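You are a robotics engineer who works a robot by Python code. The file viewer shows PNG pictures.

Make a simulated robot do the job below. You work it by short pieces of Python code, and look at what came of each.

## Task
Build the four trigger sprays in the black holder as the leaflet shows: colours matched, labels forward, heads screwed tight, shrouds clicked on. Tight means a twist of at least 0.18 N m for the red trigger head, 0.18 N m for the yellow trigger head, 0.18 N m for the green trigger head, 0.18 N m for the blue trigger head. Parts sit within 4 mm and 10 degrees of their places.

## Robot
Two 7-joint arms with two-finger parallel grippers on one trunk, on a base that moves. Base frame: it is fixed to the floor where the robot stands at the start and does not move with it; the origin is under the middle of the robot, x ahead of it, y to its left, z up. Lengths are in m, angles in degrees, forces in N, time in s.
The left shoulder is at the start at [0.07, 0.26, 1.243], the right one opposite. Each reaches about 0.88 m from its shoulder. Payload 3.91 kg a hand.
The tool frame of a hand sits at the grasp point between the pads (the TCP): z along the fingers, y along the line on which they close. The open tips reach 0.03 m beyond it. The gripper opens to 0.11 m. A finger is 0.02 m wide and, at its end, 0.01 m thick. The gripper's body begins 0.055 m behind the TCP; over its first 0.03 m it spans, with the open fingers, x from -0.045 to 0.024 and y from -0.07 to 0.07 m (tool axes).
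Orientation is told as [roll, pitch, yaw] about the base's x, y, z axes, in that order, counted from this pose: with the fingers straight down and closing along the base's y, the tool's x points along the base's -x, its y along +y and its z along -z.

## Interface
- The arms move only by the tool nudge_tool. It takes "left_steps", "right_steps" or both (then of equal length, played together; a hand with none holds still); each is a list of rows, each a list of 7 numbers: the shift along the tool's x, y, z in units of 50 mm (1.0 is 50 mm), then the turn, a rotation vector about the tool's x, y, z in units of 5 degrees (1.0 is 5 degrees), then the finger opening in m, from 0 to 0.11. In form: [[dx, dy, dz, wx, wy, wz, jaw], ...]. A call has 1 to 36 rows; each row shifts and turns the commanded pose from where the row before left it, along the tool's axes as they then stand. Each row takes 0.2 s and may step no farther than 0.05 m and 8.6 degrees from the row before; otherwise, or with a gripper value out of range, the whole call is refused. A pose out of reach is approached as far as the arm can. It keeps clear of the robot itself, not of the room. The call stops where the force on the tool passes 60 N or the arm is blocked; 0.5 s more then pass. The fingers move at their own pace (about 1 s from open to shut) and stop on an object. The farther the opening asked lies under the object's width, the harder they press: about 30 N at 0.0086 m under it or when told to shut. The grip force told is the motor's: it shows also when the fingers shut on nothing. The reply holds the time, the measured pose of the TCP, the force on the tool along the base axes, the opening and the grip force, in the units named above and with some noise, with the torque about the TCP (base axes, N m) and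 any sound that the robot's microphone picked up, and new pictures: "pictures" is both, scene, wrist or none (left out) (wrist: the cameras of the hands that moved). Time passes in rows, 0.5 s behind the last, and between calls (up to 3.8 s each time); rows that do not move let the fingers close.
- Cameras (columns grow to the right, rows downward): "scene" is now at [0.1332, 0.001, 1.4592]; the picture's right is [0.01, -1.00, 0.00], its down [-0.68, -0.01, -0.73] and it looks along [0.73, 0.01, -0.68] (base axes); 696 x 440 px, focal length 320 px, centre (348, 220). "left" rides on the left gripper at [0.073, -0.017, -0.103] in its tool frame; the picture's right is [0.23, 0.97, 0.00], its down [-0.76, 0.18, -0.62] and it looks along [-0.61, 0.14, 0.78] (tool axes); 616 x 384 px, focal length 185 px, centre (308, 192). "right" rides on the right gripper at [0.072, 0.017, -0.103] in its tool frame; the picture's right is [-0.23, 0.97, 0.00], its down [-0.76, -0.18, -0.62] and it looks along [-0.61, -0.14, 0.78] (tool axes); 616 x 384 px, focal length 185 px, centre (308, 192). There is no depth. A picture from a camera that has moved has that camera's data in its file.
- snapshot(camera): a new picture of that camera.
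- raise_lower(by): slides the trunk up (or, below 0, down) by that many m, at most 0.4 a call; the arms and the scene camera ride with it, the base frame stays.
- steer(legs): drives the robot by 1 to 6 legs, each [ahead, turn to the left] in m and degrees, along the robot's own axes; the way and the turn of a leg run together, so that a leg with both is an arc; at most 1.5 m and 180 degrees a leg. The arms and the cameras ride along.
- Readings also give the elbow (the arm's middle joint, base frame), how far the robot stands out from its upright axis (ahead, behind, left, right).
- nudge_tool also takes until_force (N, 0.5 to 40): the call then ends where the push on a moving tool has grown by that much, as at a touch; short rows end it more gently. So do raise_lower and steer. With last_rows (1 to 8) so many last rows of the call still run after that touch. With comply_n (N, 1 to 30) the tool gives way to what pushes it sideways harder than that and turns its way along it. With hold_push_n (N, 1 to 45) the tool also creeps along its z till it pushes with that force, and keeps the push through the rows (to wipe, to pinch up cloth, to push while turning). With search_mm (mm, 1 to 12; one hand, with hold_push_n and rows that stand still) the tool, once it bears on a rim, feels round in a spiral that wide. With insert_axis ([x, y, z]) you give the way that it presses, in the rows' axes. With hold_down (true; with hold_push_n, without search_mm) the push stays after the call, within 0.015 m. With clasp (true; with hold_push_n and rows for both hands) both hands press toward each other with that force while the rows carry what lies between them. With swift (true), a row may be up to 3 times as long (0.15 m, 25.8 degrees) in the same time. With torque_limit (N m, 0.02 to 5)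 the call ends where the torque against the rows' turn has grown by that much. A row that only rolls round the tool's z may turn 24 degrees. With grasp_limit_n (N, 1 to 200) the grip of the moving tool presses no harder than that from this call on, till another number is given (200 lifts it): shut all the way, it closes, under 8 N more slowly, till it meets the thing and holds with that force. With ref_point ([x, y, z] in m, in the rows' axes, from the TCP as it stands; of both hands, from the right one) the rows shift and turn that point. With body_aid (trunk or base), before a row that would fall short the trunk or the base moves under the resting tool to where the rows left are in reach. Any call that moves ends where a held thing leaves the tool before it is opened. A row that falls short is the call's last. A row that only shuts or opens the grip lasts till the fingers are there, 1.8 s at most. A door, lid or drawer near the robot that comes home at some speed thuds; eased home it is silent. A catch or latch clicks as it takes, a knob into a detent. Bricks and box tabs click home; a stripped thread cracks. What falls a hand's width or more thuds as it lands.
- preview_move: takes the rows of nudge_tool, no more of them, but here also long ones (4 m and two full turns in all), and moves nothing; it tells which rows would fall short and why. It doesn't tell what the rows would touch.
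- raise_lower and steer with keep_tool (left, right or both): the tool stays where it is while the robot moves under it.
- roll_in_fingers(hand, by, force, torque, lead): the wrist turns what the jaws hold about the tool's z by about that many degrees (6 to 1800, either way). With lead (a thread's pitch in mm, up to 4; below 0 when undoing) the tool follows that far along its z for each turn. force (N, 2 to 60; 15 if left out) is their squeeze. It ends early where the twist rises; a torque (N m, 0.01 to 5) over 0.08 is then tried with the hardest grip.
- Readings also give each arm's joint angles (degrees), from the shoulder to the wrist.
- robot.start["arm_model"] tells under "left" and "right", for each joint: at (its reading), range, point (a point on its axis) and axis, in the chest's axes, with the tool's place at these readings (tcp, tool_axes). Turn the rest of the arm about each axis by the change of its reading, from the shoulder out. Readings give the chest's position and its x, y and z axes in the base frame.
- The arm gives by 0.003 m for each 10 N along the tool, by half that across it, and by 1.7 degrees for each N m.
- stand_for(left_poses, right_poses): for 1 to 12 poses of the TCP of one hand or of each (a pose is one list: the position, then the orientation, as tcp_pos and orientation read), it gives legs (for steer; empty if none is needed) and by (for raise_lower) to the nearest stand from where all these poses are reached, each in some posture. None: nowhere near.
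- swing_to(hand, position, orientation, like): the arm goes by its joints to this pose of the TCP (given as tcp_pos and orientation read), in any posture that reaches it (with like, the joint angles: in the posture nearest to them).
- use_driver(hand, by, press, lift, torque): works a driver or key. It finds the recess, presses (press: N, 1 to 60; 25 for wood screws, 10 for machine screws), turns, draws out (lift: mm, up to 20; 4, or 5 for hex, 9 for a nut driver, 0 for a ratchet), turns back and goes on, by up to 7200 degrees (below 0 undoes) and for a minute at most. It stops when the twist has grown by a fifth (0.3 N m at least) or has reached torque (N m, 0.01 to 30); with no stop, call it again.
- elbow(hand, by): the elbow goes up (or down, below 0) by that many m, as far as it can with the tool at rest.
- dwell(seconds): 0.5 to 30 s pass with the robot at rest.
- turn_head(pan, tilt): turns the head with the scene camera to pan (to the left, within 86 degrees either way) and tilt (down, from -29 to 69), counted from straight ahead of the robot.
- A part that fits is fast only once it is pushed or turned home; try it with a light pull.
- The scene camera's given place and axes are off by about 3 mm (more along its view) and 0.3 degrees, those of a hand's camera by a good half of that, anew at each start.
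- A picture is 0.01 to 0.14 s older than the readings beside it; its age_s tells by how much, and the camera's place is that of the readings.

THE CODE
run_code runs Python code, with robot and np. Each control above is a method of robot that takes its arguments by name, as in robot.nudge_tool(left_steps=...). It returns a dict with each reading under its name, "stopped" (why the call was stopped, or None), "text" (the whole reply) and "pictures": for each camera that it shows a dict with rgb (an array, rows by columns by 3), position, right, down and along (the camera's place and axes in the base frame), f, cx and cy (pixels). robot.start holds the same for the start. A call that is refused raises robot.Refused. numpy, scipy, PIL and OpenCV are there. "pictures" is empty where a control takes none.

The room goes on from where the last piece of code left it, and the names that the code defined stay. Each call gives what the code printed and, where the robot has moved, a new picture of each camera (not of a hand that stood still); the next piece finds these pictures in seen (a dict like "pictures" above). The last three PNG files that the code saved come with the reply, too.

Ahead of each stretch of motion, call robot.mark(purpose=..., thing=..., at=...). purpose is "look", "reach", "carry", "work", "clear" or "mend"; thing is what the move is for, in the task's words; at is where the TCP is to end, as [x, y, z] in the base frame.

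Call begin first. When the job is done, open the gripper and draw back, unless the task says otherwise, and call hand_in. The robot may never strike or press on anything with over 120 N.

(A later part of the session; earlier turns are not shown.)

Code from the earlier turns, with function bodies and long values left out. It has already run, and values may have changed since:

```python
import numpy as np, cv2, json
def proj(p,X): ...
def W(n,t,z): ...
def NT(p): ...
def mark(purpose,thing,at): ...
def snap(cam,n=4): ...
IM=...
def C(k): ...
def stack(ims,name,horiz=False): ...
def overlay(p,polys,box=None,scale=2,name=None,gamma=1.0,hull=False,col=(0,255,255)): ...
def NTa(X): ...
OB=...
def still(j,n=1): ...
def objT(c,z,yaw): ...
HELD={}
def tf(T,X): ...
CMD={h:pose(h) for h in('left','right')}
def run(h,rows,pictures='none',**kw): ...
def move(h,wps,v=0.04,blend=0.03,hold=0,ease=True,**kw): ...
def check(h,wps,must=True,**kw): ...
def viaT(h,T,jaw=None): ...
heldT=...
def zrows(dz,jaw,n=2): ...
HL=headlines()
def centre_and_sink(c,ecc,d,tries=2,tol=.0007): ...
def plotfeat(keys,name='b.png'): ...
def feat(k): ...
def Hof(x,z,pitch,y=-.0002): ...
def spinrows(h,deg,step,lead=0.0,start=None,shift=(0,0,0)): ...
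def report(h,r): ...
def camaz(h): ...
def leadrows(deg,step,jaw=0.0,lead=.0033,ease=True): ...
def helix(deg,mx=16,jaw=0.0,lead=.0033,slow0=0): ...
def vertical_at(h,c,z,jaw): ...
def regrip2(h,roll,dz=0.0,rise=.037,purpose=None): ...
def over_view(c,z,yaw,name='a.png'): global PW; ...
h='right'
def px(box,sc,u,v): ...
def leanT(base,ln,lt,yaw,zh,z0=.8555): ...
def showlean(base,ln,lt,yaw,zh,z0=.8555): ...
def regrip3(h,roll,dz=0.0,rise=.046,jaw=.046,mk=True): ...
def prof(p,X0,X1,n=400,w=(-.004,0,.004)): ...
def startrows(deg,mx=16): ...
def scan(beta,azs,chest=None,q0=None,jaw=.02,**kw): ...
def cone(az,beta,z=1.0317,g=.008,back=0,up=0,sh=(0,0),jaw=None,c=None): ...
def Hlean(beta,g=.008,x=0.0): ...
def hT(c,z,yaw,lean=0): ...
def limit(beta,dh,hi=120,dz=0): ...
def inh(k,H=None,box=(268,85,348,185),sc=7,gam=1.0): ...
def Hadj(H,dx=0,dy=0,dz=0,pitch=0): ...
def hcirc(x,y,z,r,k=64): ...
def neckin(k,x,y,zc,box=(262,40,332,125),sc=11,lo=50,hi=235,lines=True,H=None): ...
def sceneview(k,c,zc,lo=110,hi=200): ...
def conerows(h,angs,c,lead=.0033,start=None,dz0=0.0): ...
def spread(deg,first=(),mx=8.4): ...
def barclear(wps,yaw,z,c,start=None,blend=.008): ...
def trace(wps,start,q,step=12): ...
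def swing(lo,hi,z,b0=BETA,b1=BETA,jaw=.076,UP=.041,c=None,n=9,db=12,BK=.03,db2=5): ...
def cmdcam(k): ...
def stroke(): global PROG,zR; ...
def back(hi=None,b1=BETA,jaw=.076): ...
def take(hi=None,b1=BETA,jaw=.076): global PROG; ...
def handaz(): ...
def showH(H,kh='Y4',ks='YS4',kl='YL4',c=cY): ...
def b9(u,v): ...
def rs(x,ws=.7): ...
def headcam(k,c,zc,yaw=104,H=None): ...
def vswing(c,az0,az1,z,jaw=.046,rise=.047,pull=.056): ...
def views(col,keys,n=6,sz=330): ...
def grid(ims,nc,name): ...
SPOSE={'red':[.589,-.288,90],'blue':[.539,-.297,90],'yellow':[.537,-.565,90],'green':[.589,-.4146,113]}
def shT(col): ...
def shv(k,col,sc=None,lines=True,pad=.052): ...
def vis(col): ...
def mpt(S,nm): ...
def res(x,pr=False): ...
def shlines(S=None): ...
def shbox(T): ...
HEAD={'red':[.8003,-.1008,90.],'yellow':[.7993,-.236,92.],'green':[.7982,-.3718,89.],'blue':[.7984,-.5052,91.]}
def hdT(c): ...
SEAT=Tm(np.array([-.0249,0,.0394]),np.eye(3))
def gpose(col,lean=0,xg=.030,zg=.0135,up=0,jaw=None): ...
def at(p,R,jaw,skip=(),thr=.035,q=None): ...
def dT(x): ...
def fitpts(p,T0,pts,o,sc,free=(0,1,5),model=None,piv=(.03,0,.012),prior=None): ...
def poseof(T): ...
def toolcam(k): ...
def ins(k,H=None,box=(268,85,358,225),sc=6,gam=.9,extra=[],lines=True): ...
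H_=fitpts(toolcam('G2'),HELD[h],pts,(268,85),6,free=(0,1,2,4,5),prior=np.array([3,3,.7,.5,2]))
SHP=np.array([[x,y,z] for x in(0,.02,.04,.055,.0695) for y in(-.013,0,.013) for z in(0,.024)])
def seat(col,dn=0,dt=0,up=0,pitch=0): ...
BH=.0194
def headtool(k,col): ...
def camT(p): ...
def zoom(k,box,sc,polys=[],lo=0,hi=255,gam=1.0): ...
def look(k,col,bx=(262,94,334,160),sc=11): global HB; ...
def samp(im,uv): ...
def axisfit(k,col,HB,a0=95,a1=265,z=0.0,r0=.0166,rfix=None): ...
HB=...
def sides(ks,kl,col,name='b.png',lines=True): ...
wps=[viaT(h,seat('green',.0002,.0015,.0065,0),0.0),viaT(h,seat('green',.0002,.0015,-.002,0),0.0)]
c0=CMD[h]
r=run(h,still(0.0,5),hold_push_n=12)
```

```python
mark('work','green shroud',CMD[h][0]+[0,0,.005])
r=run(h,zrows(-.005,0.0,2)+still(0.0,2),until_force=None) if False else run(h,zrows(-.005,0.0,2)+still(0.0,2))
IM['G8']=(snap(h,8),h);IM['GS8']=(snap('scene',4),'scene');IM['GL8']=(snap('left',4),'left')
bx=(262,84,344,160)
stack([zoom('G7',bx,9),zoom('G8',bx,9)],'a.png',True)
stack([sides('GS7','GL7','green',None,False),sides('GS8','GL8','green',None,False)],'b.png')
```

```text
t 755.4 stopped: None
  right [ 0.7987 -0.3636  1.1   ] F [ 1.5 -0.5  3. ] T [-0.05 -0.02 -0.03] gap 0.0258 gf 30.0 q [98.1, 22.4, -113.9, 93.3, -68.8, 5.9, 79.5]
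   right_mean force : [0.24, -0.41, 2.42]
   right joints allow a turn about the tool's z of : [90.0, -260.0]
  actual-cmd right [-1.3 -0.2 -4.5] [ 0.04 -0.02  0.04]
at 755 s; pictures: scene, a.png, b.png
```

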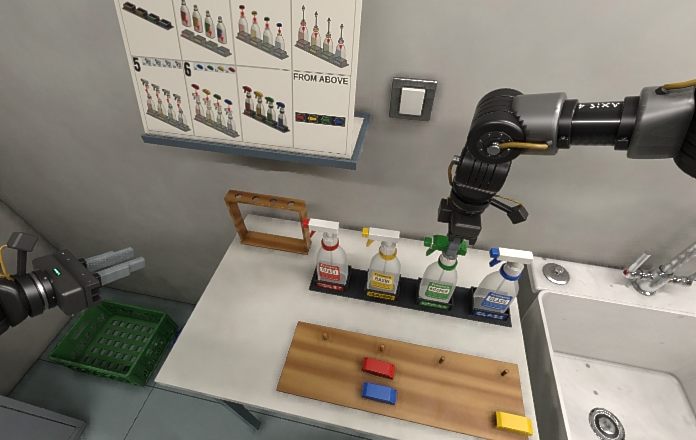

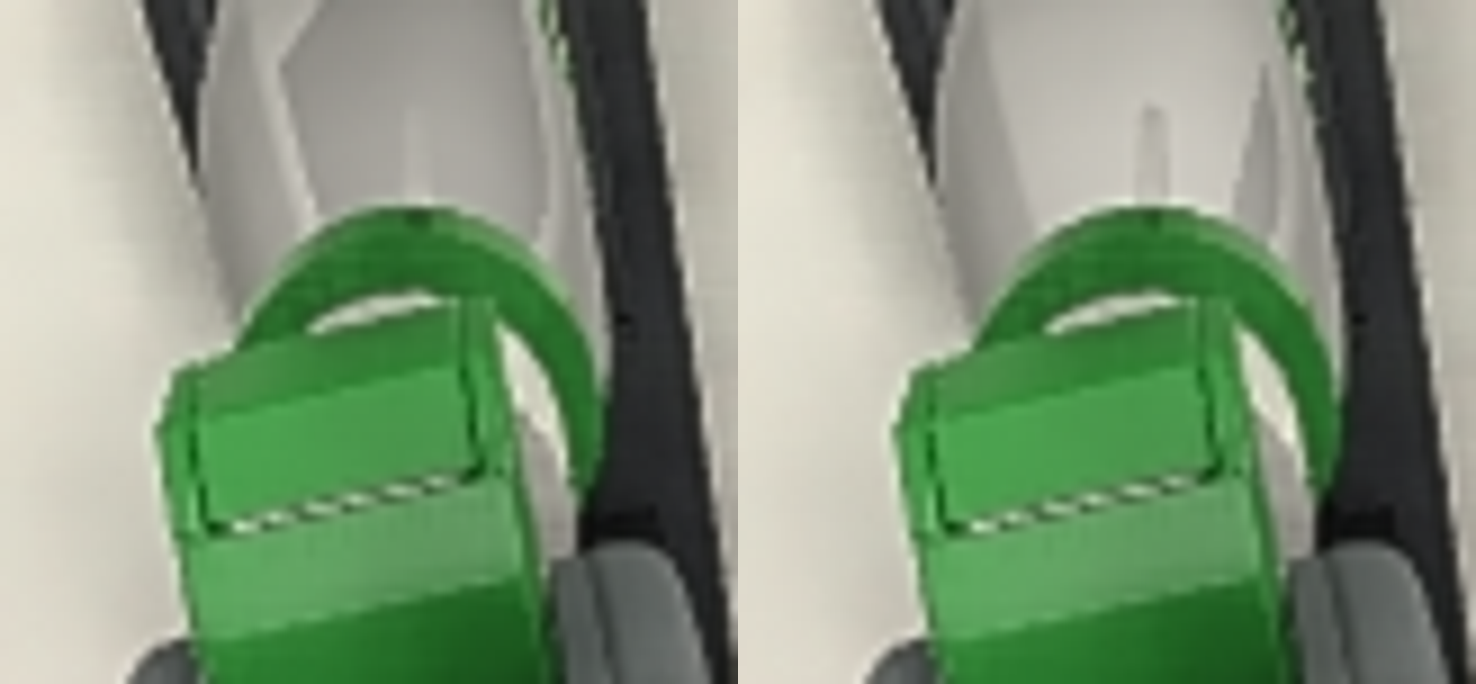

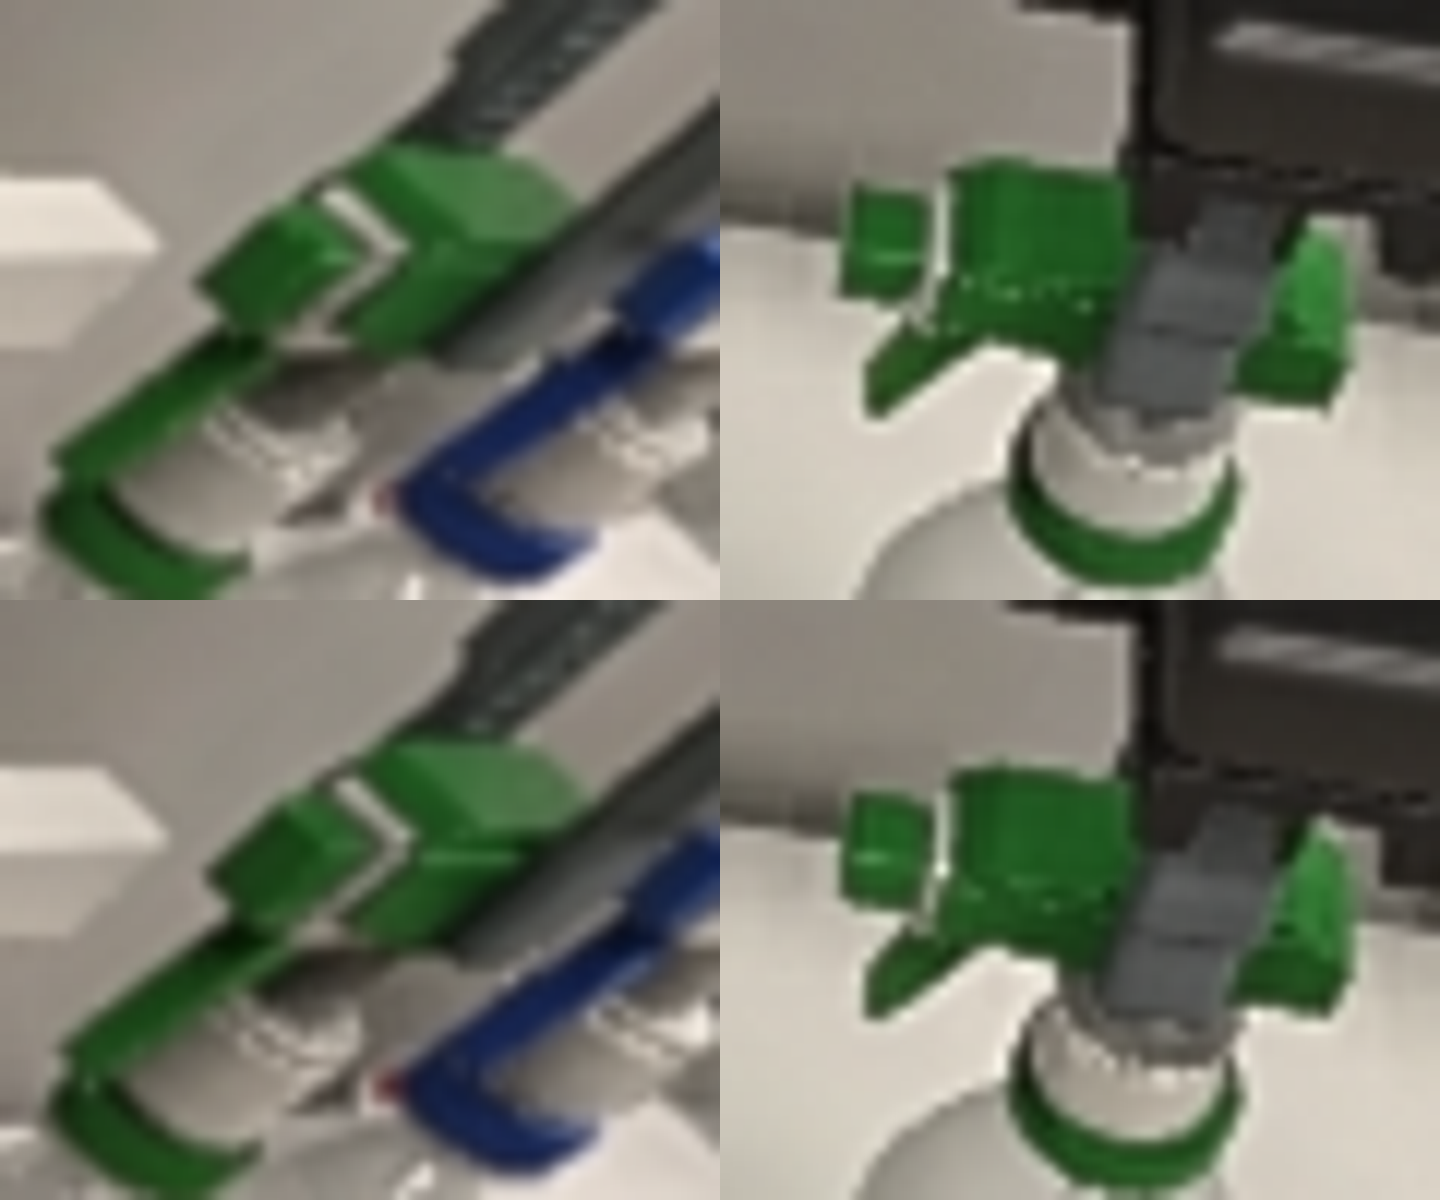

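```python
CMD[h]=(W(.7984,-.3639,1.0995),c0[1])
r=run(h,zrows(-.005,0.0,2)+still(0.0,2))
IM['G9']=(snap(h,8),h);IM['GS9']=(snap('scene',4),'scene');IM['GL9']=(snap('left',4),'left')
bx=(262,54,344,160)
stack([zoom('G8',bx,8),zoom('G9',bx,8)],'a.png',True)
def fixed(ks,bx,sc=10): return stack([overlay(IM[k][0],[],bx,sc,None,1.0) for k in ks],None,True)
fixed(['GS8','GS9'],(410,225,480,320)).save('b.png')
```

```text
t 756.3 stopped: None
  right [ 0.7996 -0.3639  1.1044] F [ 0.1 -0.3 -0.1] T [-0.12  0.01  0.02] gap 0.0258 gf 29.7 q [98.4, 22.3, -113.7, 93.1, -69.1, 6.4, 79.3]
   right_mean force : [0.22, 0.0, -1.03]
   right joints allow a turn about the tool's z of : [90.0, -260.0]
  actual-cmd right [ 0.4  0.1 -1.4] [-0.08 -0.05  0.07]
at 756 s; pictures: scene, right, a.png, b.png
```

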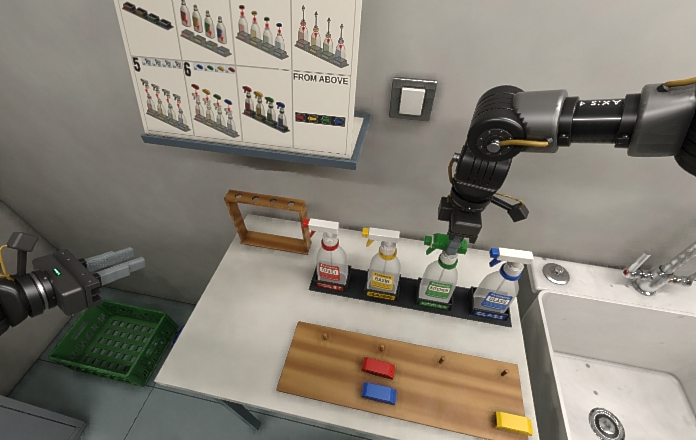

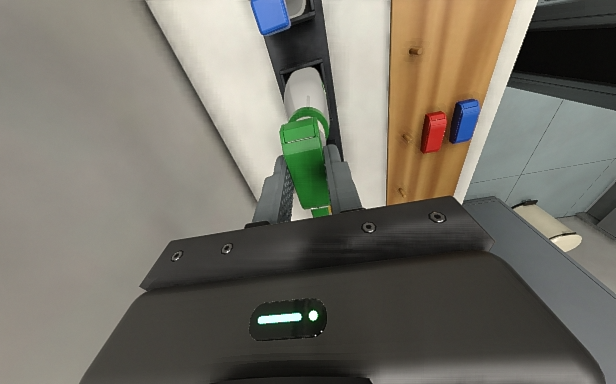

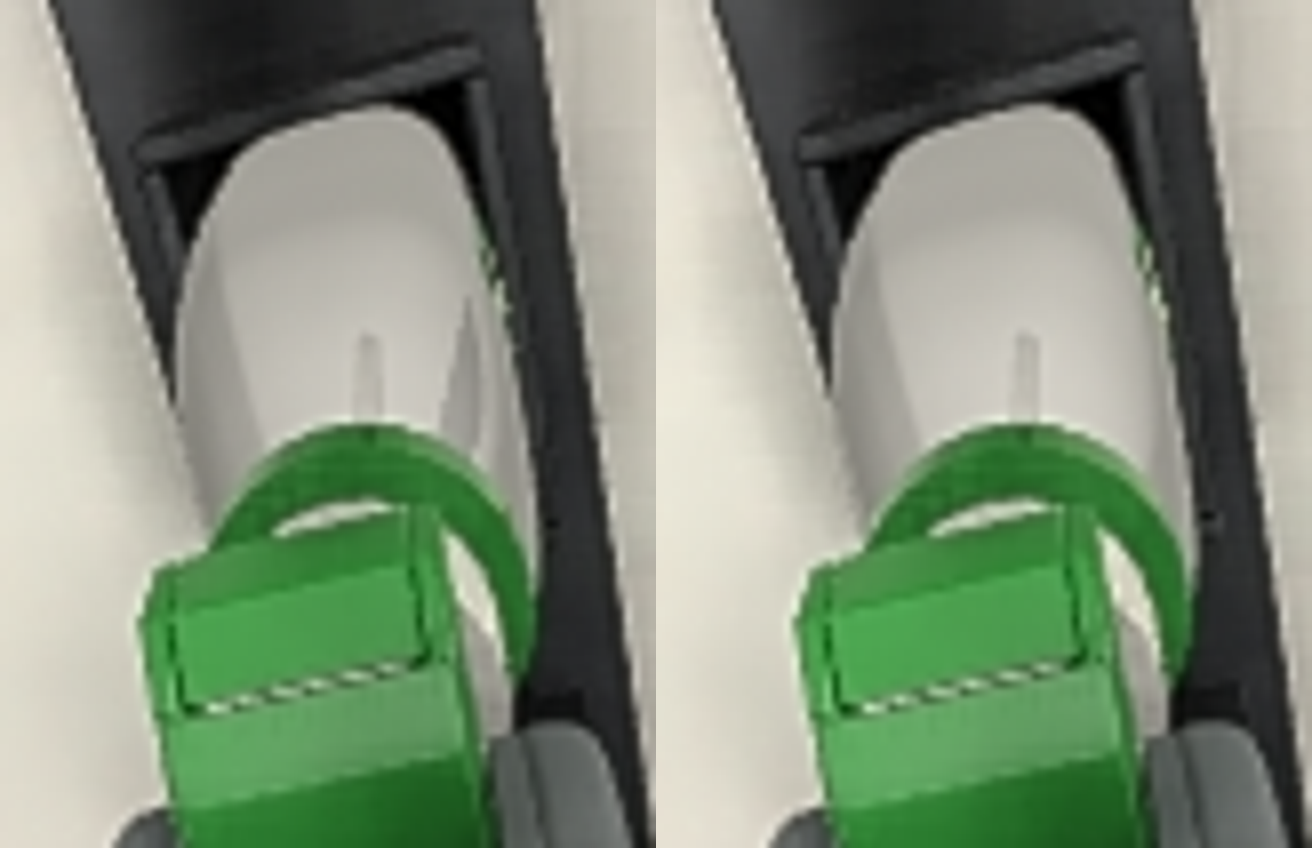

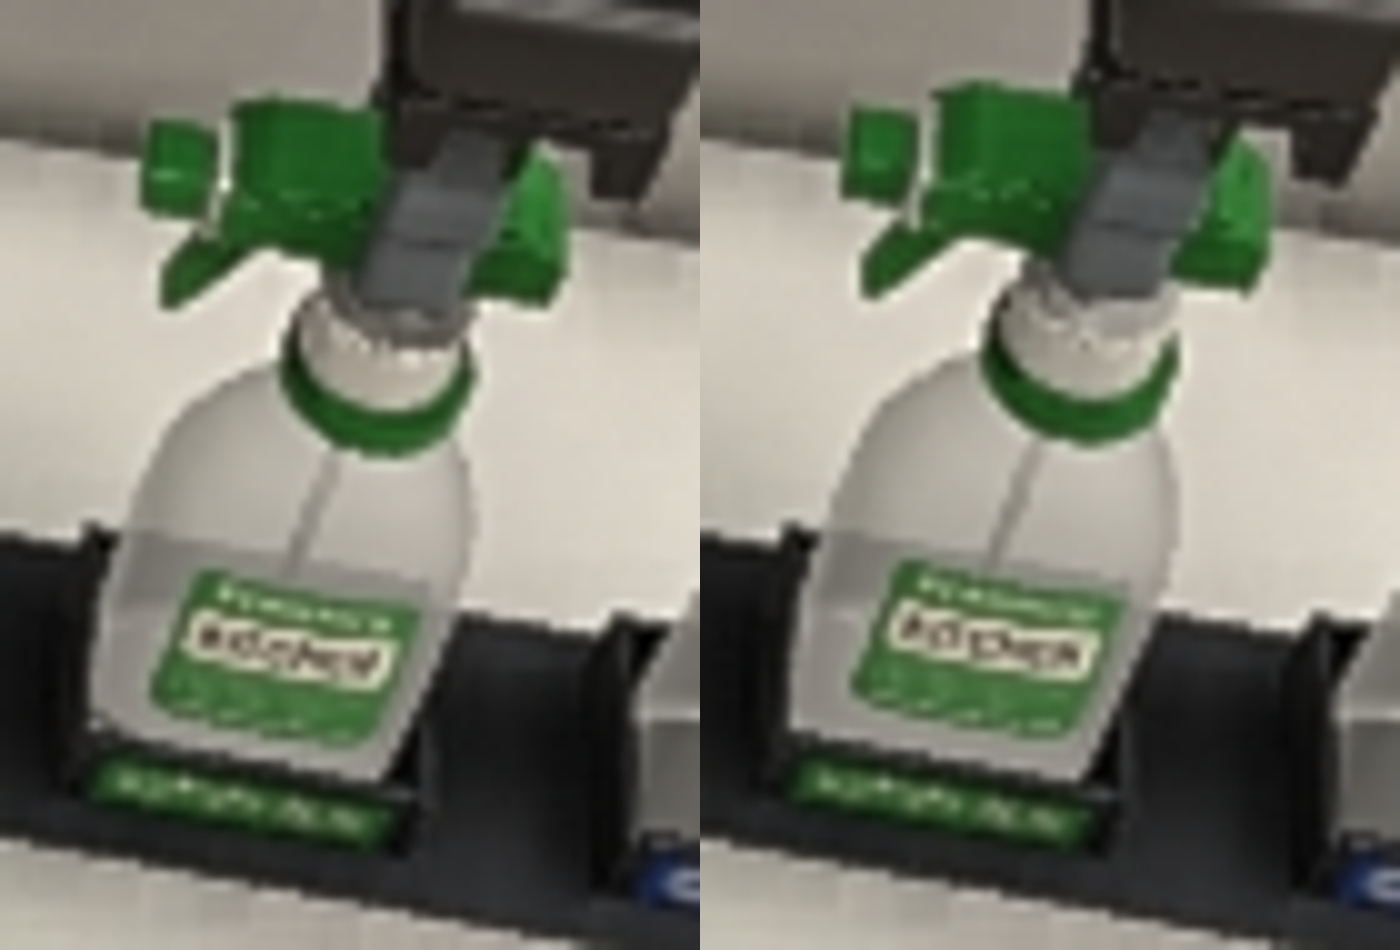

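```python
def ringc(k,col,z=1.0185):
    p=C(k);c=HEAD[col];uv=proj(p,W(c[0],c[1],z));im=p['f32'];y0,x0=int(uv[1])-2,int(uv[0])-16;s=im[y0:y0+16,x0:x0+32];w=np.clip(s.max(-1)-s.min(-1)-35,0,None)
    yy,xx=np.mgrid[:16,:32];return np.round([(w*xx).sum()/w.sum()+x0,(w*yy).sum()/w.sum()+y0],2)
def labc(k,bx):
    s=IM[k][0]['f32'][bx[1]:bx[3],bx[0]:bx[2]];w=np.clip(s[...,1]-s[...,0]-15,0,None);yy,xx=np.mgrid[:s.shape[0],:s.shape[1]];return np.round([(w*xx).sum()/w.sum()+bx[0],(w*yy).sum()/w.sum()+bx[1]],2)
for k in['SS0','GS3','GS5','GS6','GS7','GS8','GS9']: print(k,'label',labc(k,(422,279,456,299)),'pocket',labc(k,(416,300,452,312)),'ring',labc(k,(436,262,460,273)))
```

```text
SS0 label [438.16 292.23] pocket [431.71 304.08] ring [449.38 266.2 ]
GS3 label [437.8  292.52] pocket [431.93 304.67] ring [448.58 266.77]
GS5 label [438.26 292.4 ] pocket [432.46 304.79] ring [448.6 267. ]
GS6 label [437.9  292.28] pocket [431.78 304.75] ring [447.52 266.44]
GS7 label [437.41 292.22] pocket [430.63 304.16] ring [447.98 266.25]
GS8 label [437.54 292.41] pocket [431.81 304.62] ring [447.55 266.78]
GS9 label [437.96 291.5 ] pocket [432.22 304.71] ring [448.2  265.42]
at 756 s; pictures: none, as the robot has not moved
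```

```python
p0,R0=CMD[h];e=(p0+W(0,-.001,-.0045),R0,0.0)
mark('work','green shroud',e[0])
r=move(h,[e],v=.0025,until_force=2.5)
assert abs(r['right_contact_force'][2])<6
def setshr(k):
    n,t,y=HEAD[k];X=NTa(tf(objT((n,t),1.024,y),np.array([[-.028,-.013,0],[.062,.013,0],[-.028,.013,0],[.062,-.013,0]])));OB['top_'+k]=(np.r_[X.min(0)[:2],1.02],np.r_[X.max(0)[:2],1.091])
setshr('green')
p0,R0=CMD[h];g=gpose('blue',up=.032,jaw=.038)
wps=[(p0+[0,0,.042],R0,.038),(p0+W(-.09,.04,.035),R0,.038),(g[0]+[0,0,.05],g[1],.038),g]
mark('clear','green shroud',wps[0][0])
r=run(h,still(.038,1));assert r['right_finger_gap']>.035;HELD.pop(h)
check(h,wps,blend=.025)
mark('reach','blue shroud',g[0])
r=move(h,wps,v=.04,blend=.025,hold=1)
IM['B1']=(snap(h,5),h);IM['BS1']=(snap('scene',6),'scene')
stack([shv('B1','blue',sc=7,lines=False),shv('B1','blue',sc=7)],'a.png',True)
overlay(IM['BS1'][0],[],(295,205,545,335),6,'b.png')
```

```text
t 757.5 stopped: stopped in row 2 (right hand): the force on the tool changed by as much as was asked; the commanded pose now lies on the row's line, as far along as the tool got
  right [ 0.7981 -0.3653  1.1003] F [-0.2 -0.1  0.3] T [ 0.   -0.06  0.  ] gap 0.0258 gf 30.2 q [98.0, 22.6, -113.8, 93.2, -68.8, 6.0, 79.2]
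   right joints allow a turn about the tool's z of : [90.0, -260.0]
   stopped in row 2 (right hand) : the force on the tool changed by as much as was asked; the commanded pose now lies on the row's line, as far along as the tool got
  (on the line) actual-cmd right [-1.1 -1.1  0.3] [ 0.11 -0.12  0.12]
t 758.1 stopped: None
  right [ 0.7982 -0.3651  1.1002] F [-0.  -0.4 -0.3] T [-0.04 -0.05  0.01] gap 0.0381 gf 0.0 q [98.0, 22.5, -113.8, 93.2, -68.8, 6.0, 79.2]
   right_mean force : [0.14, 0.27, 0.15]
   right joints allow a turn about the tool's z of : [90.0, -260.0]
  actual-cmd right [-1.  -0.9  0.1] [ 0.1  -0.11  0.12]
 near: {'shr_red': (13, 'f2', 1.0), 'shr_blue': (14, 'f2', 1.0), 'top_green': (5, 'f1', 0.0), 'bot_green': (30, 'f1', 0.0)} ikerr 0.0 q [  73.    1. -121.  112.  -67.  -27.  118.]
   every row is in reach
t 761.1 stopped: None
  right [ 0.5431 -0.2665  0.9244] F [-0.5 -0.   0.4] T [-0.03 -0.   -0.03] gap 0.0381 gf 0.0 q [73.6, 0.5, -122.7, 111.7, -65.0, -27.4, 118.4]
   right joints allow a turn about the tool's z of : [60.0, -290.0]
  actual-cmd right [ 1.8 -1.6 -2.4] [-0.13 -0.28 -0.06]
B1 blue (277, 97, 341, 200) 7
B1 blue (277, 97, 341, 200) 7
at 761 s; pictures: scene, right, a.png, b.png
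```

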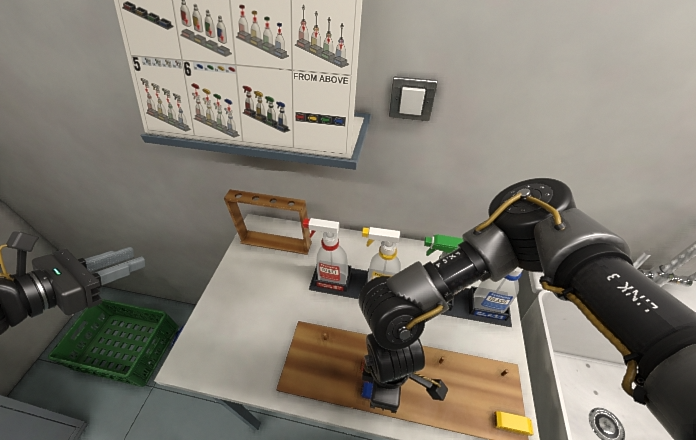

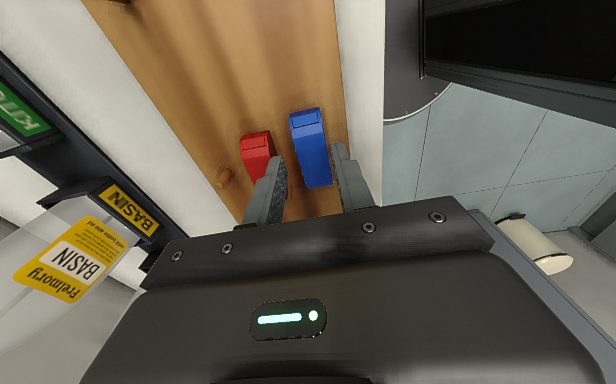

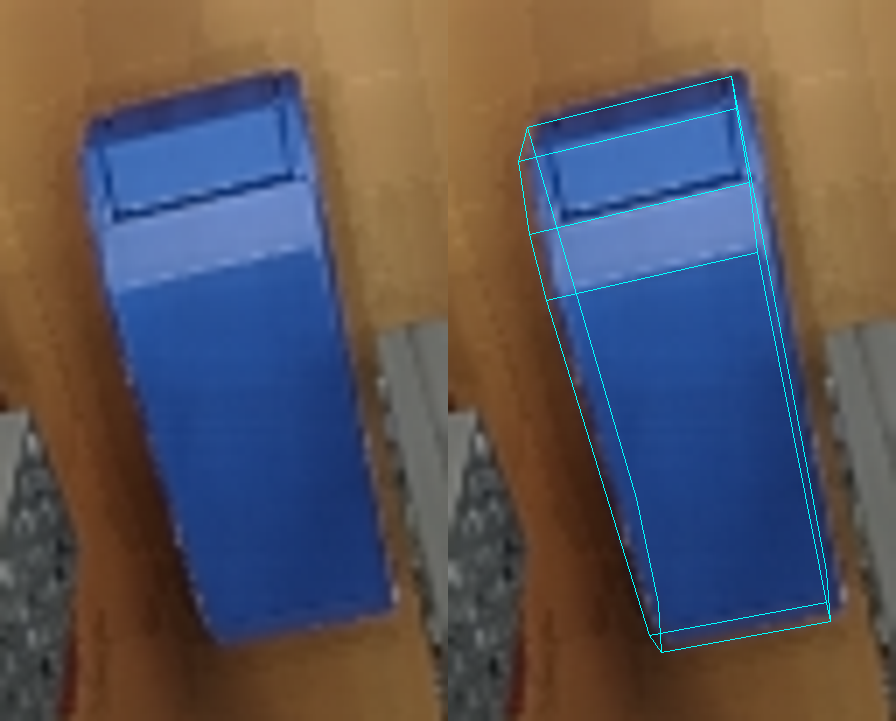

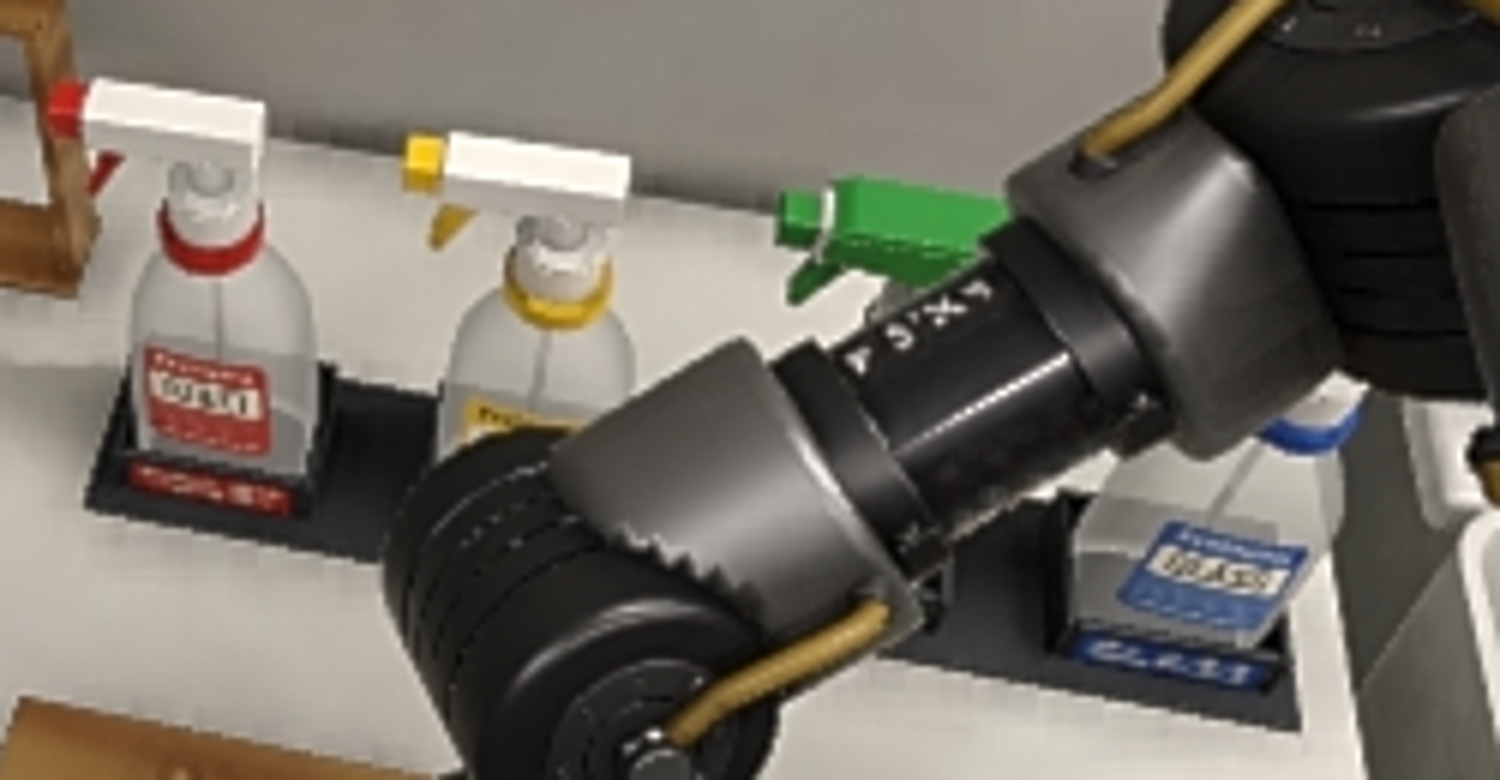

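```python
pts={'A-':(89,120),'A+':(297,69),'Bi-':(103,152),'Bi+':(283,105),'Ci-':(114,219),'Ci+':(293,177),'D-':(117,292),'D+':(320,246),'F-':(222,647),'F+':(394,613)}
T=fitpts(C('B1'),shT('blue'),pts,(277,97),7);SPOSE['blue']=poseof(T);print(SPOSE['blue'])
g=gpose('blue',jaw=.038);g=(g[0]+W(-.001,.001,.0005),g[1],g[2])
mark('reach','blue shroud',g[0])
r=move(h,[g],v=.014,hold=1)
assert not r['stopped'] and abs(r['right_contact_force'][2])<2.5
r=run(h,still(0.0,1))
IM['B2']=(snap(h,5),h)
HG=H_.copy();HELD[h]=HG
stack([ins('B2',lines=False),ins('B2')],'a.png',True)
ims=[]
for k in ['GS3','GS7','GS9']:
    p=C(k);T=hdT('blue');uv=proj(p,tf(T,np.array([[.02,0,.035]]))[0]);ims.append(overlay(p,[tf(T,x) for x in HL],(uv[0]-27,uv[1]-22,uv[0]+27,uv[1]+22),10,None,1.3))
stack(ims,'b.png',True)
```

```text
fit {'x': np.float64(-0.58), 'y': np.float64(1.69), 'Y': np.float64(0.01)} rms px 0.31 sd [0.09 0.11 0.21]
[np.float64(0.5384888991296007), np.float64(-0.29617512785646927), np.float64(89.770885380514)]
t 762.0 stopped: None
  right [ 0.5396 -0.2646  0.8927] F [-0.2  0.2  0.4] T [ 0.   -0.02 -0.03] gap 0.0381 gf 0.1 q [69.6, 0.4, -124.2, 106.7, -62.5, -29.3, 113.9]
   right joints allow a turn about the tool's z of : [60.0, -290.0]
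  actual-cmd right [ 1.1 -1.  -0.8] [-0.25 -0.25 -0.19]
t 762.8 stopped: None
  right [ 0.5401 -0.2648  0.8922] F [0.6 0.3 0.2] T [ 0.03 -0.02 -0.01] gap 0.0263 gf 29.9 q [69.7, 0.6, -124.2, 106.7, -62.4, -29.3, 113.7]
   right_mean force : [-0.01, 0.13, -0.1]
   right joints allow a turn about the tool's z of : [60.0, -290.0]
  actual-cmd right [ 2.  -0.4 -0.7] [-0.2  -0.23 -0.01]
at 763 s; pictures: scene, right, a.png, b.png
```

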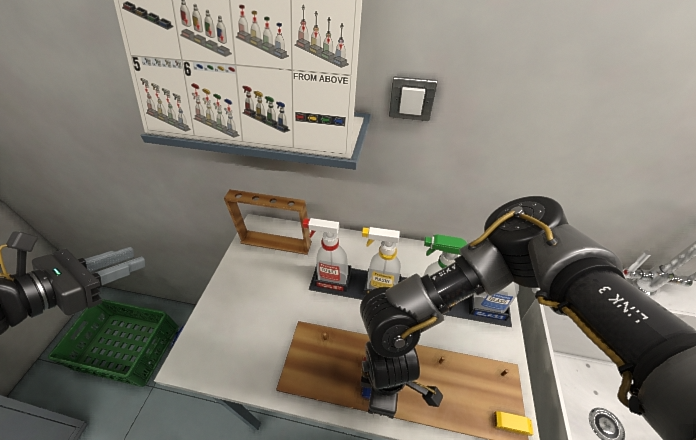

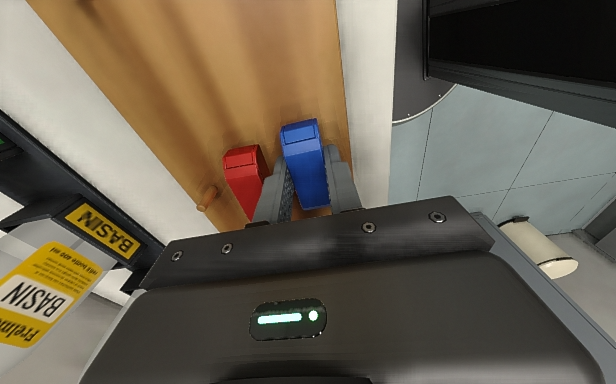

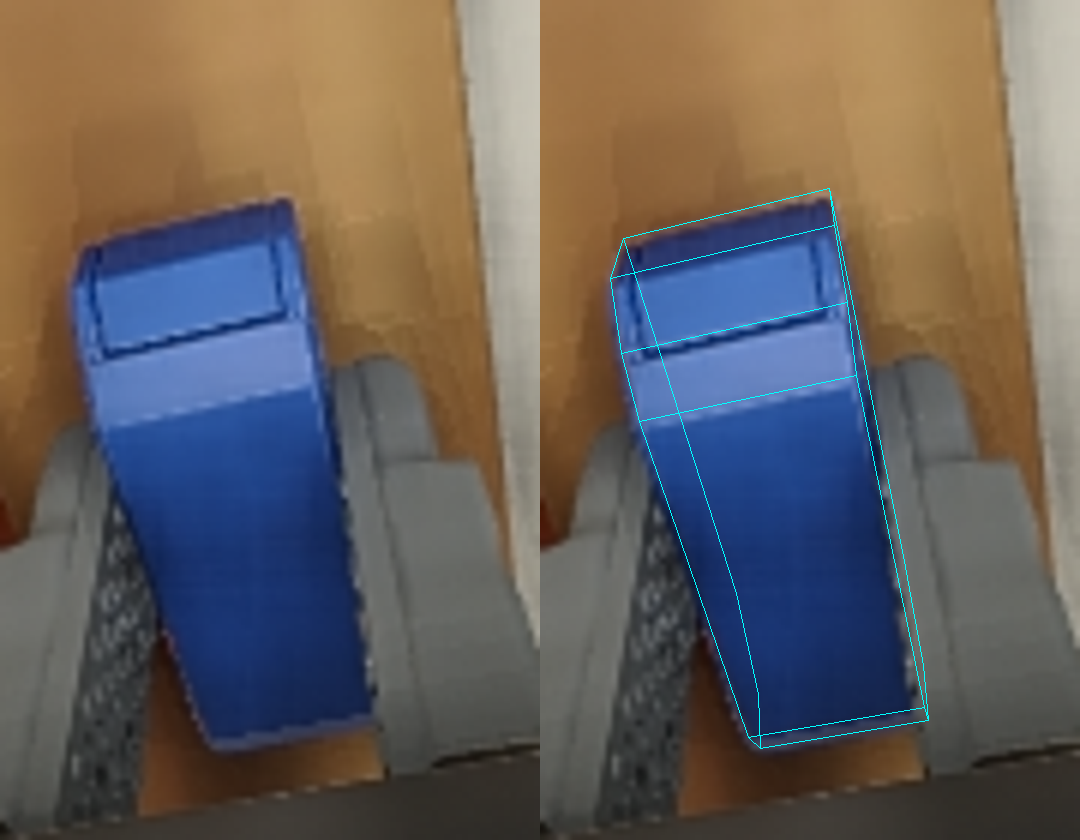

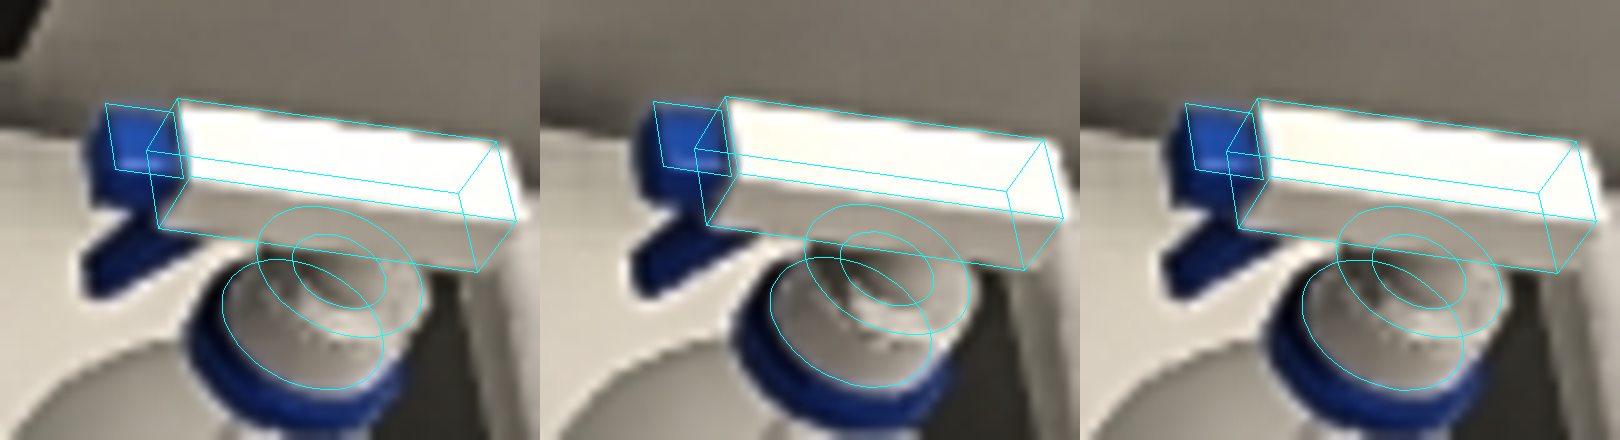

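```python
pts={'A-':(81,249),'A+':(290,197),'Bi-':(92,285),'Bi+':(276,236),'Ci-':(104,358),'Ci+':(286,313),'D-':(108,430),'D+':(316,384),'F-':(217,752)}
H_=fitpts(toolcam('B2'),HG,pts,(268,85),6,free=(0,1,2,4,5),prior=np.array([3,.3,.7,.5,.3]));print(H_.round(4));HELD[h]=H_
e=viaT(h,seat('blue',0,-.002,BH+.008,4),0.0);p0,R0=CMD[h]
wps=[(p0+[0,0,.05],R0,0.0),(e[0]+W(-.10,.045,.0),e[1],0.0),(e[0]+W(-.02,.003,.022),e[1],0.0),e]
check(h,wps,held=tf(HELD[h],SHP),skip=('shr_blue','board','table'),blend=.02)
mark('carry','blue shroud',viaT(h,seat('blue',up=.002))[0])
r=move(h,wps,v=.033,blend=.02,hold=2);OB.pop('shr_blue')
look('B3','blue');x=axisfit('B3','blue',HB,rfix=16.9)
def relfit(x): rel=np.linalg.inv(HB@dT([x[0]/1000,x[1]/1000,0,0,0,0])@SEAT)@HELD[h];print('  rel by collar',np.round(rel[:3,3]*1000,2));return rel[:3,3]*1000
relfit(x)
```

```text
fit {'x': np.float64(0.96), 'y': np.float64(-0.1), 'z': np.float64(-0.07), 'P': np.float64(0.15), 'Y': np.float64(-0.01)} rms px 0.46 sd [0.2  0.11 0.41 0.31 0.18]
[[-1.     -0.0018  0.0011  0.0299]
 [-0.0018  1.     -0.0014  0.0004]
 [-0.0011 -0.0014 -1.      0.0338]
 [ 0.      0.      0.      1.    ]]
 near: {'shr_red': (24, 'held', 0.0), 'top_blue': (10, 'held', 1.0)} ikerr 0.0 q [ 104.   43. -118.  100.  -67.    9.   63.]
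   every row is in reach
t 766.6 stopped: None
  right [ 0.7997 -0.5058  1.1253] F [ 0.6  0.8 -0.1] T [ 0.01 -0.01 -0.02] gap 0.0263 gf 29.5 q [103.4, 43.4, -117.2, 99.5, -67.2, 8.4, 62.3]
   right_mean force : [0.22, -0.14, -0.41]
   right joints allow a turn about the tool's z of : [110.0, -240.0]
  actual-cmd right [ 0.3 -1.6  0. ] [-0.03 -0.05  0.08]
shroud vs seat (model) mm [-3.6 -0.3 26.9] rot [-0.  -4.   0.1]
B3 n 32 collar centre vs model mm [ 1.75  1.12 16.9 ] rms 0.1
  rel by collar [-5.35 -1.46 26.86]
at 767 s; pictures: scene, right, a.png
```

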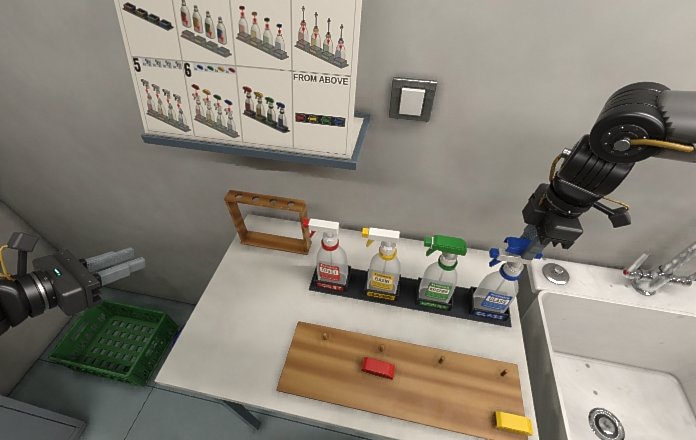

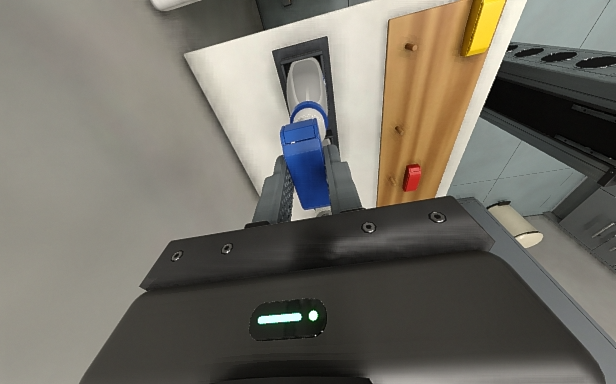

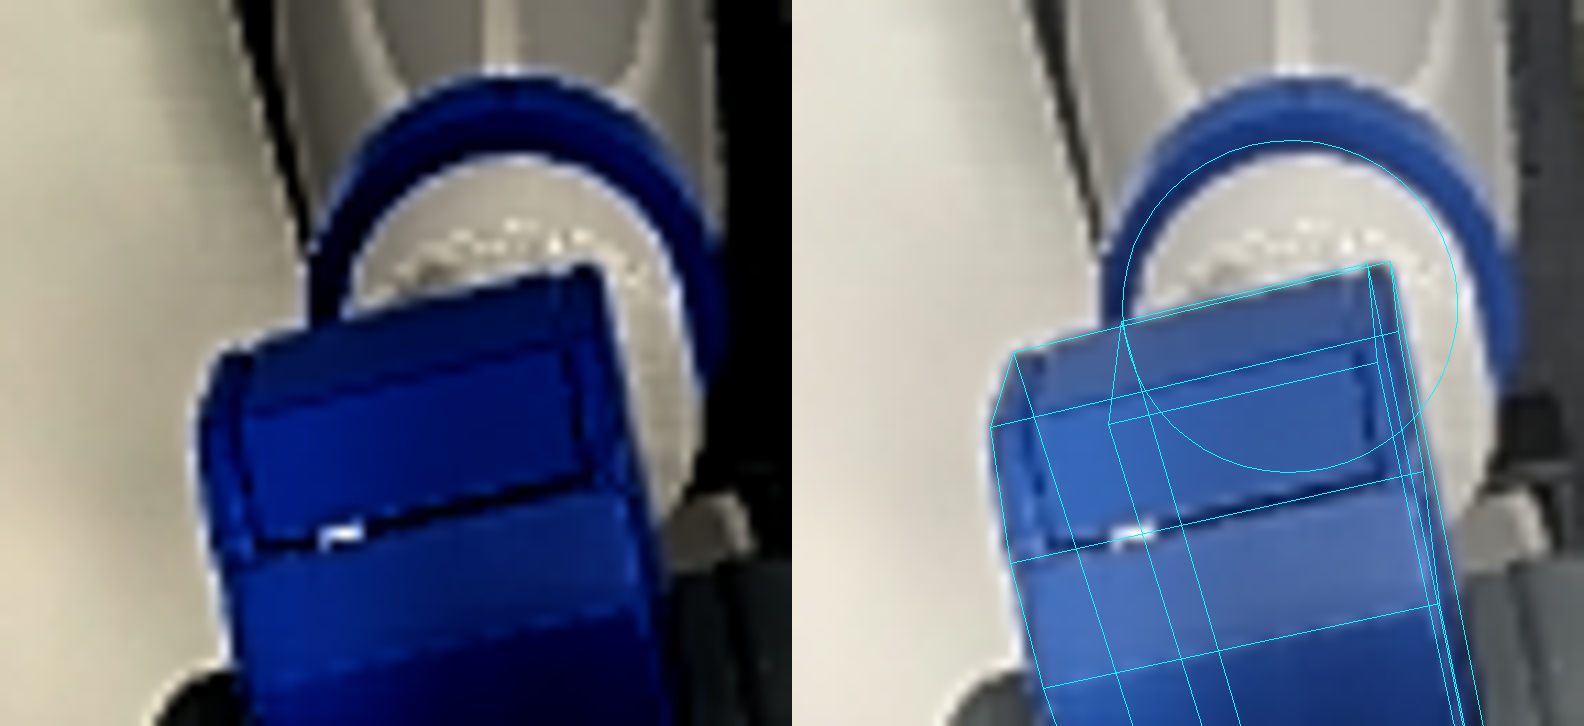

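```python
def puton(col,dn,dt0,dt1,f=3):
    wps=[viaT(h,seat(col,dn,dt0,BH+.0045,4),0.0),viaT(h,seat(col,dn,dt0,BH-.003,4),0.0),viaT(h,seat(col,dn,(dt0+dt1)/2,.011,0),0.0),viaT(h,seat(col,dn,dt1,.008,0),0.0),viaT(h,seat(col,dn,dt1,-.002,0),0.0)]
    return move(h,wps,v=.0042,blend=.001,until_force=f,ease=False)
r=puton('blue',-.0017,-.002,.0002)
look('B4','blue');x=axisfit('B4','blue',HB,rfix=16.9);relfit(x)
IM['BS4']=(snap('scene',4),'scene');IM['BL4']=(snap('left',4),'left')
stack([sides('BS4','BL4','blue',None,False)],'b.png')
```

```text
t 769.7 stopped: stopped in row 12 (right hand): the force on the tool changed by as much as was asked; the commanded pose now lies on the row's line, as far along as the tool got
  right [ 0.7978 -0.5009  1.0997] F [-0.4 -0.8 -0.9] T [-0.06  0.02  0.  ] gap 0.0263 gf 29.8 q [100.6, 40.3, -118.0, 98.9, -67.8, 4.6, 64.5]
   right joints allow a turn about the tool's z of : [110.0, -240.0]
   heard : snap
   stopped in row 12 (right hand) : the force on the tool changed by as much as was asked; the commanded pose now lies on the row's line, as far along as the tool got
  (on the line) actual-cmd right [ 0.1 -2.  -0.1] [ 0.19 -0.2   0.03]
shroud vs seat (model) mm [-1.7  1.5  3.1] rot [-0.2 -0.2  0. ]
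Traceback (most recent call last):
  File "code293", line 5, in <module>
    look('B4','blue');x=axisfit('B4','blue',HB,rfix=16.9);relfit(x)
                        ~~~~~~~^^^^^^^^^^^^^^^^^^^^^^^^^^
  File "code283", line 14, in axisfit
    s=least_squares(lambda x:np.r_[np.hypot(*(P_-x[:2]).T)-x[2],0 if rfix is None else 10*(x[2]-rfix)],[0,0,16.5],loss='soft_l1',f_scale=.2)
  File "code283", line 14, in <lambda>
    s=least_squares(lambda x:np.r_[np.hypot(*(P_-x[:2]).T)-x[2],0 if rfix is None else 10*(x[2]-rfix)],[0,0,16.5],loss='soft_l1',f_scale=.2)
                                              ~~^~~~~~
ValueError: operands could not be broadcast together with shapes (0,) (2,)
at 770 s; pictures: scene, right, a.png
```

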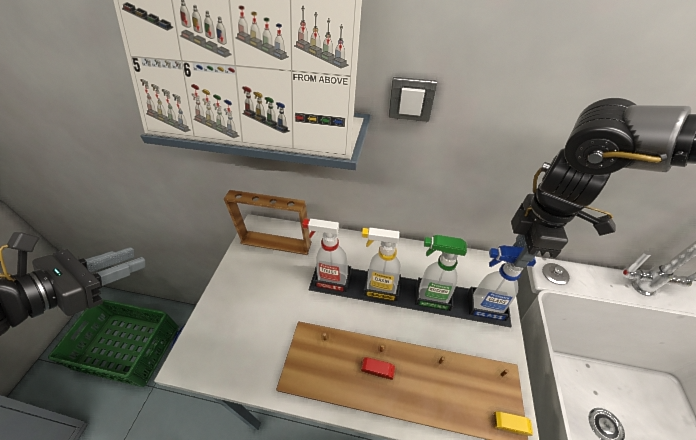

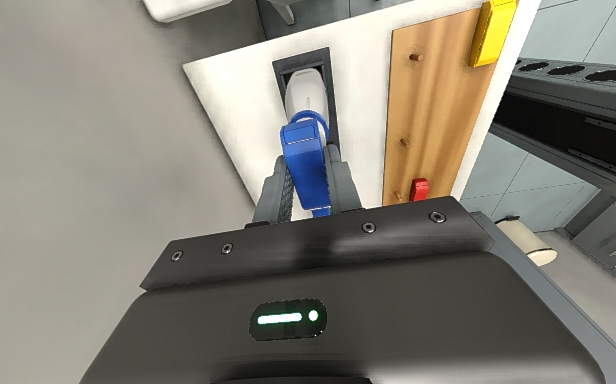

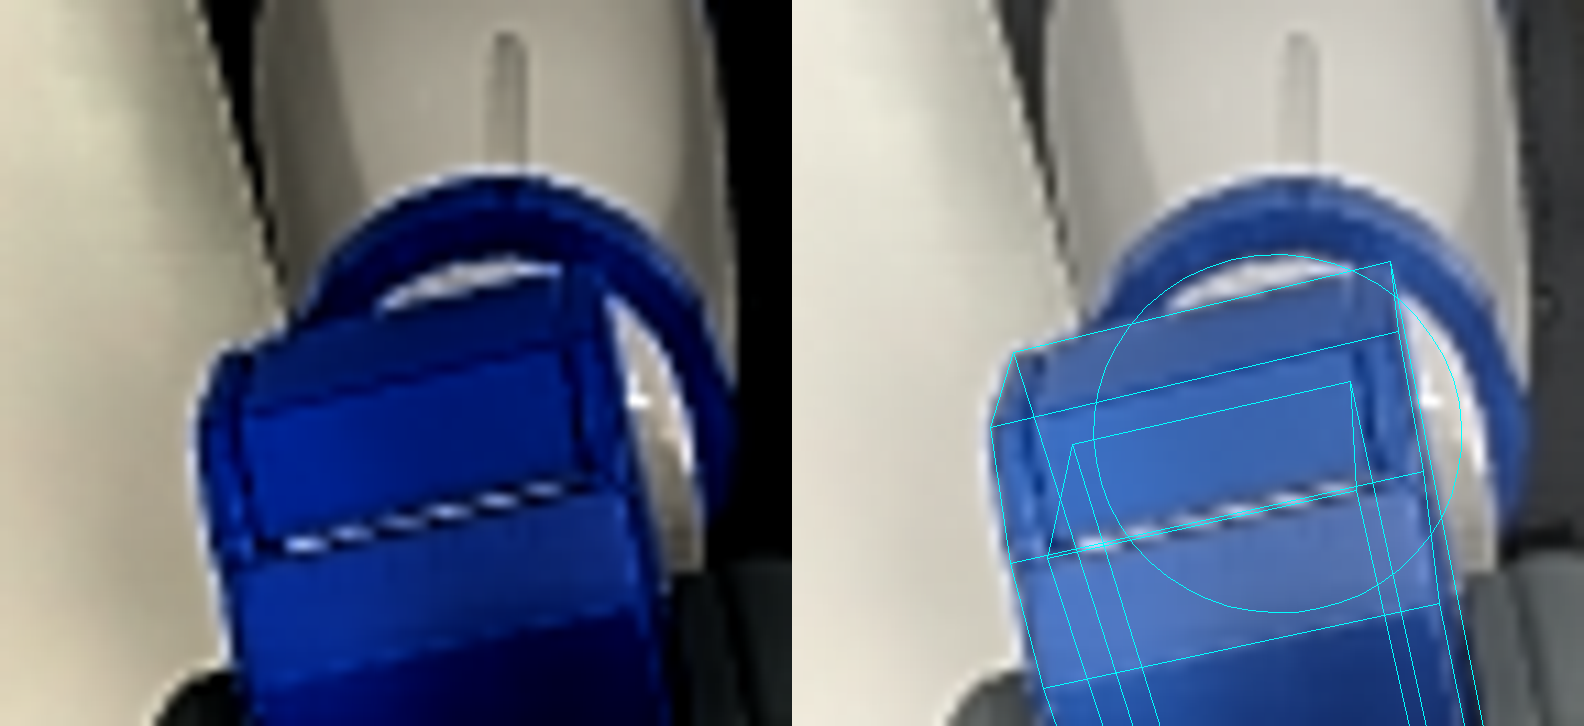

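```python
def presspull(col,k):
    IM[k+'a']=(snap('scene',4),'scene');IM[k+'w0']=(snap(h,6),h)
    p0,R0=CMD[h]
    mark('work',col+' shroud',p0-[0,0,.002])
    r=move(h,[(p0-[0,0,.005],R0,0.0)],v=.003,hold=2,ease=False)
    mark('work',col+' shroud',p0+[0,0,.004])
    r=move(h,[(p0+[0,0,.004],R0,0.0)],v=.005,hold=2,ease=False)
    IM[k+'b']=(snap('scene',4),'scene');IM[k+'w1']=(snap(h,6),h)
    return p0
pb=presspull('blue','BP')
bx=(262,54,344,160)
stack([zoom('BPw0',bx,8),zoom('BPw1',bx,8)],'a.png',True)
fixed(['BPa','BPb'],(465,235,545,335),9).save('b.png')
```

```text
t 770.6 stopped: None
  right [ 0.7973 -0.5002  1.1001] F [-0.5 -1.2  9.2] T [-0.22  0.08  0.04] gap 0.0263 gf 29.8 q [100.5, 40.1, -117.9, 98.7, -67.8, 4.5, 64.4]
   right_mean force : [0.47, -0.55, 9.45]
   right joints allow a turn about the tool's z of : [110.0, -240.0]
  actual-cmd right [ 1.2 -0.9  3.1] [ 0.02 -0.24  0.09]
t 771.6 stopped: None
  right [ 0.7979 -0.502   1.1024] F [-0.1 -0.2 -0.7] T [-0.03 -0.03  0.02] gap 0.0263 gf 30.6 q [100.9, 40.6, -117.7, 99.2, -68.1, 4.7, 64.5]
   right_mean force : [0.28, -0.19, -0.8]
   right joints allow a turn about the tool's z of : [110.0, -240.0]
  actual-cmd right [ 0.4 -3.1 -2.1] [ 0.11 -0.28 -0.01]
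at 772 s; pictures: scene, right, a.png, b.png
```

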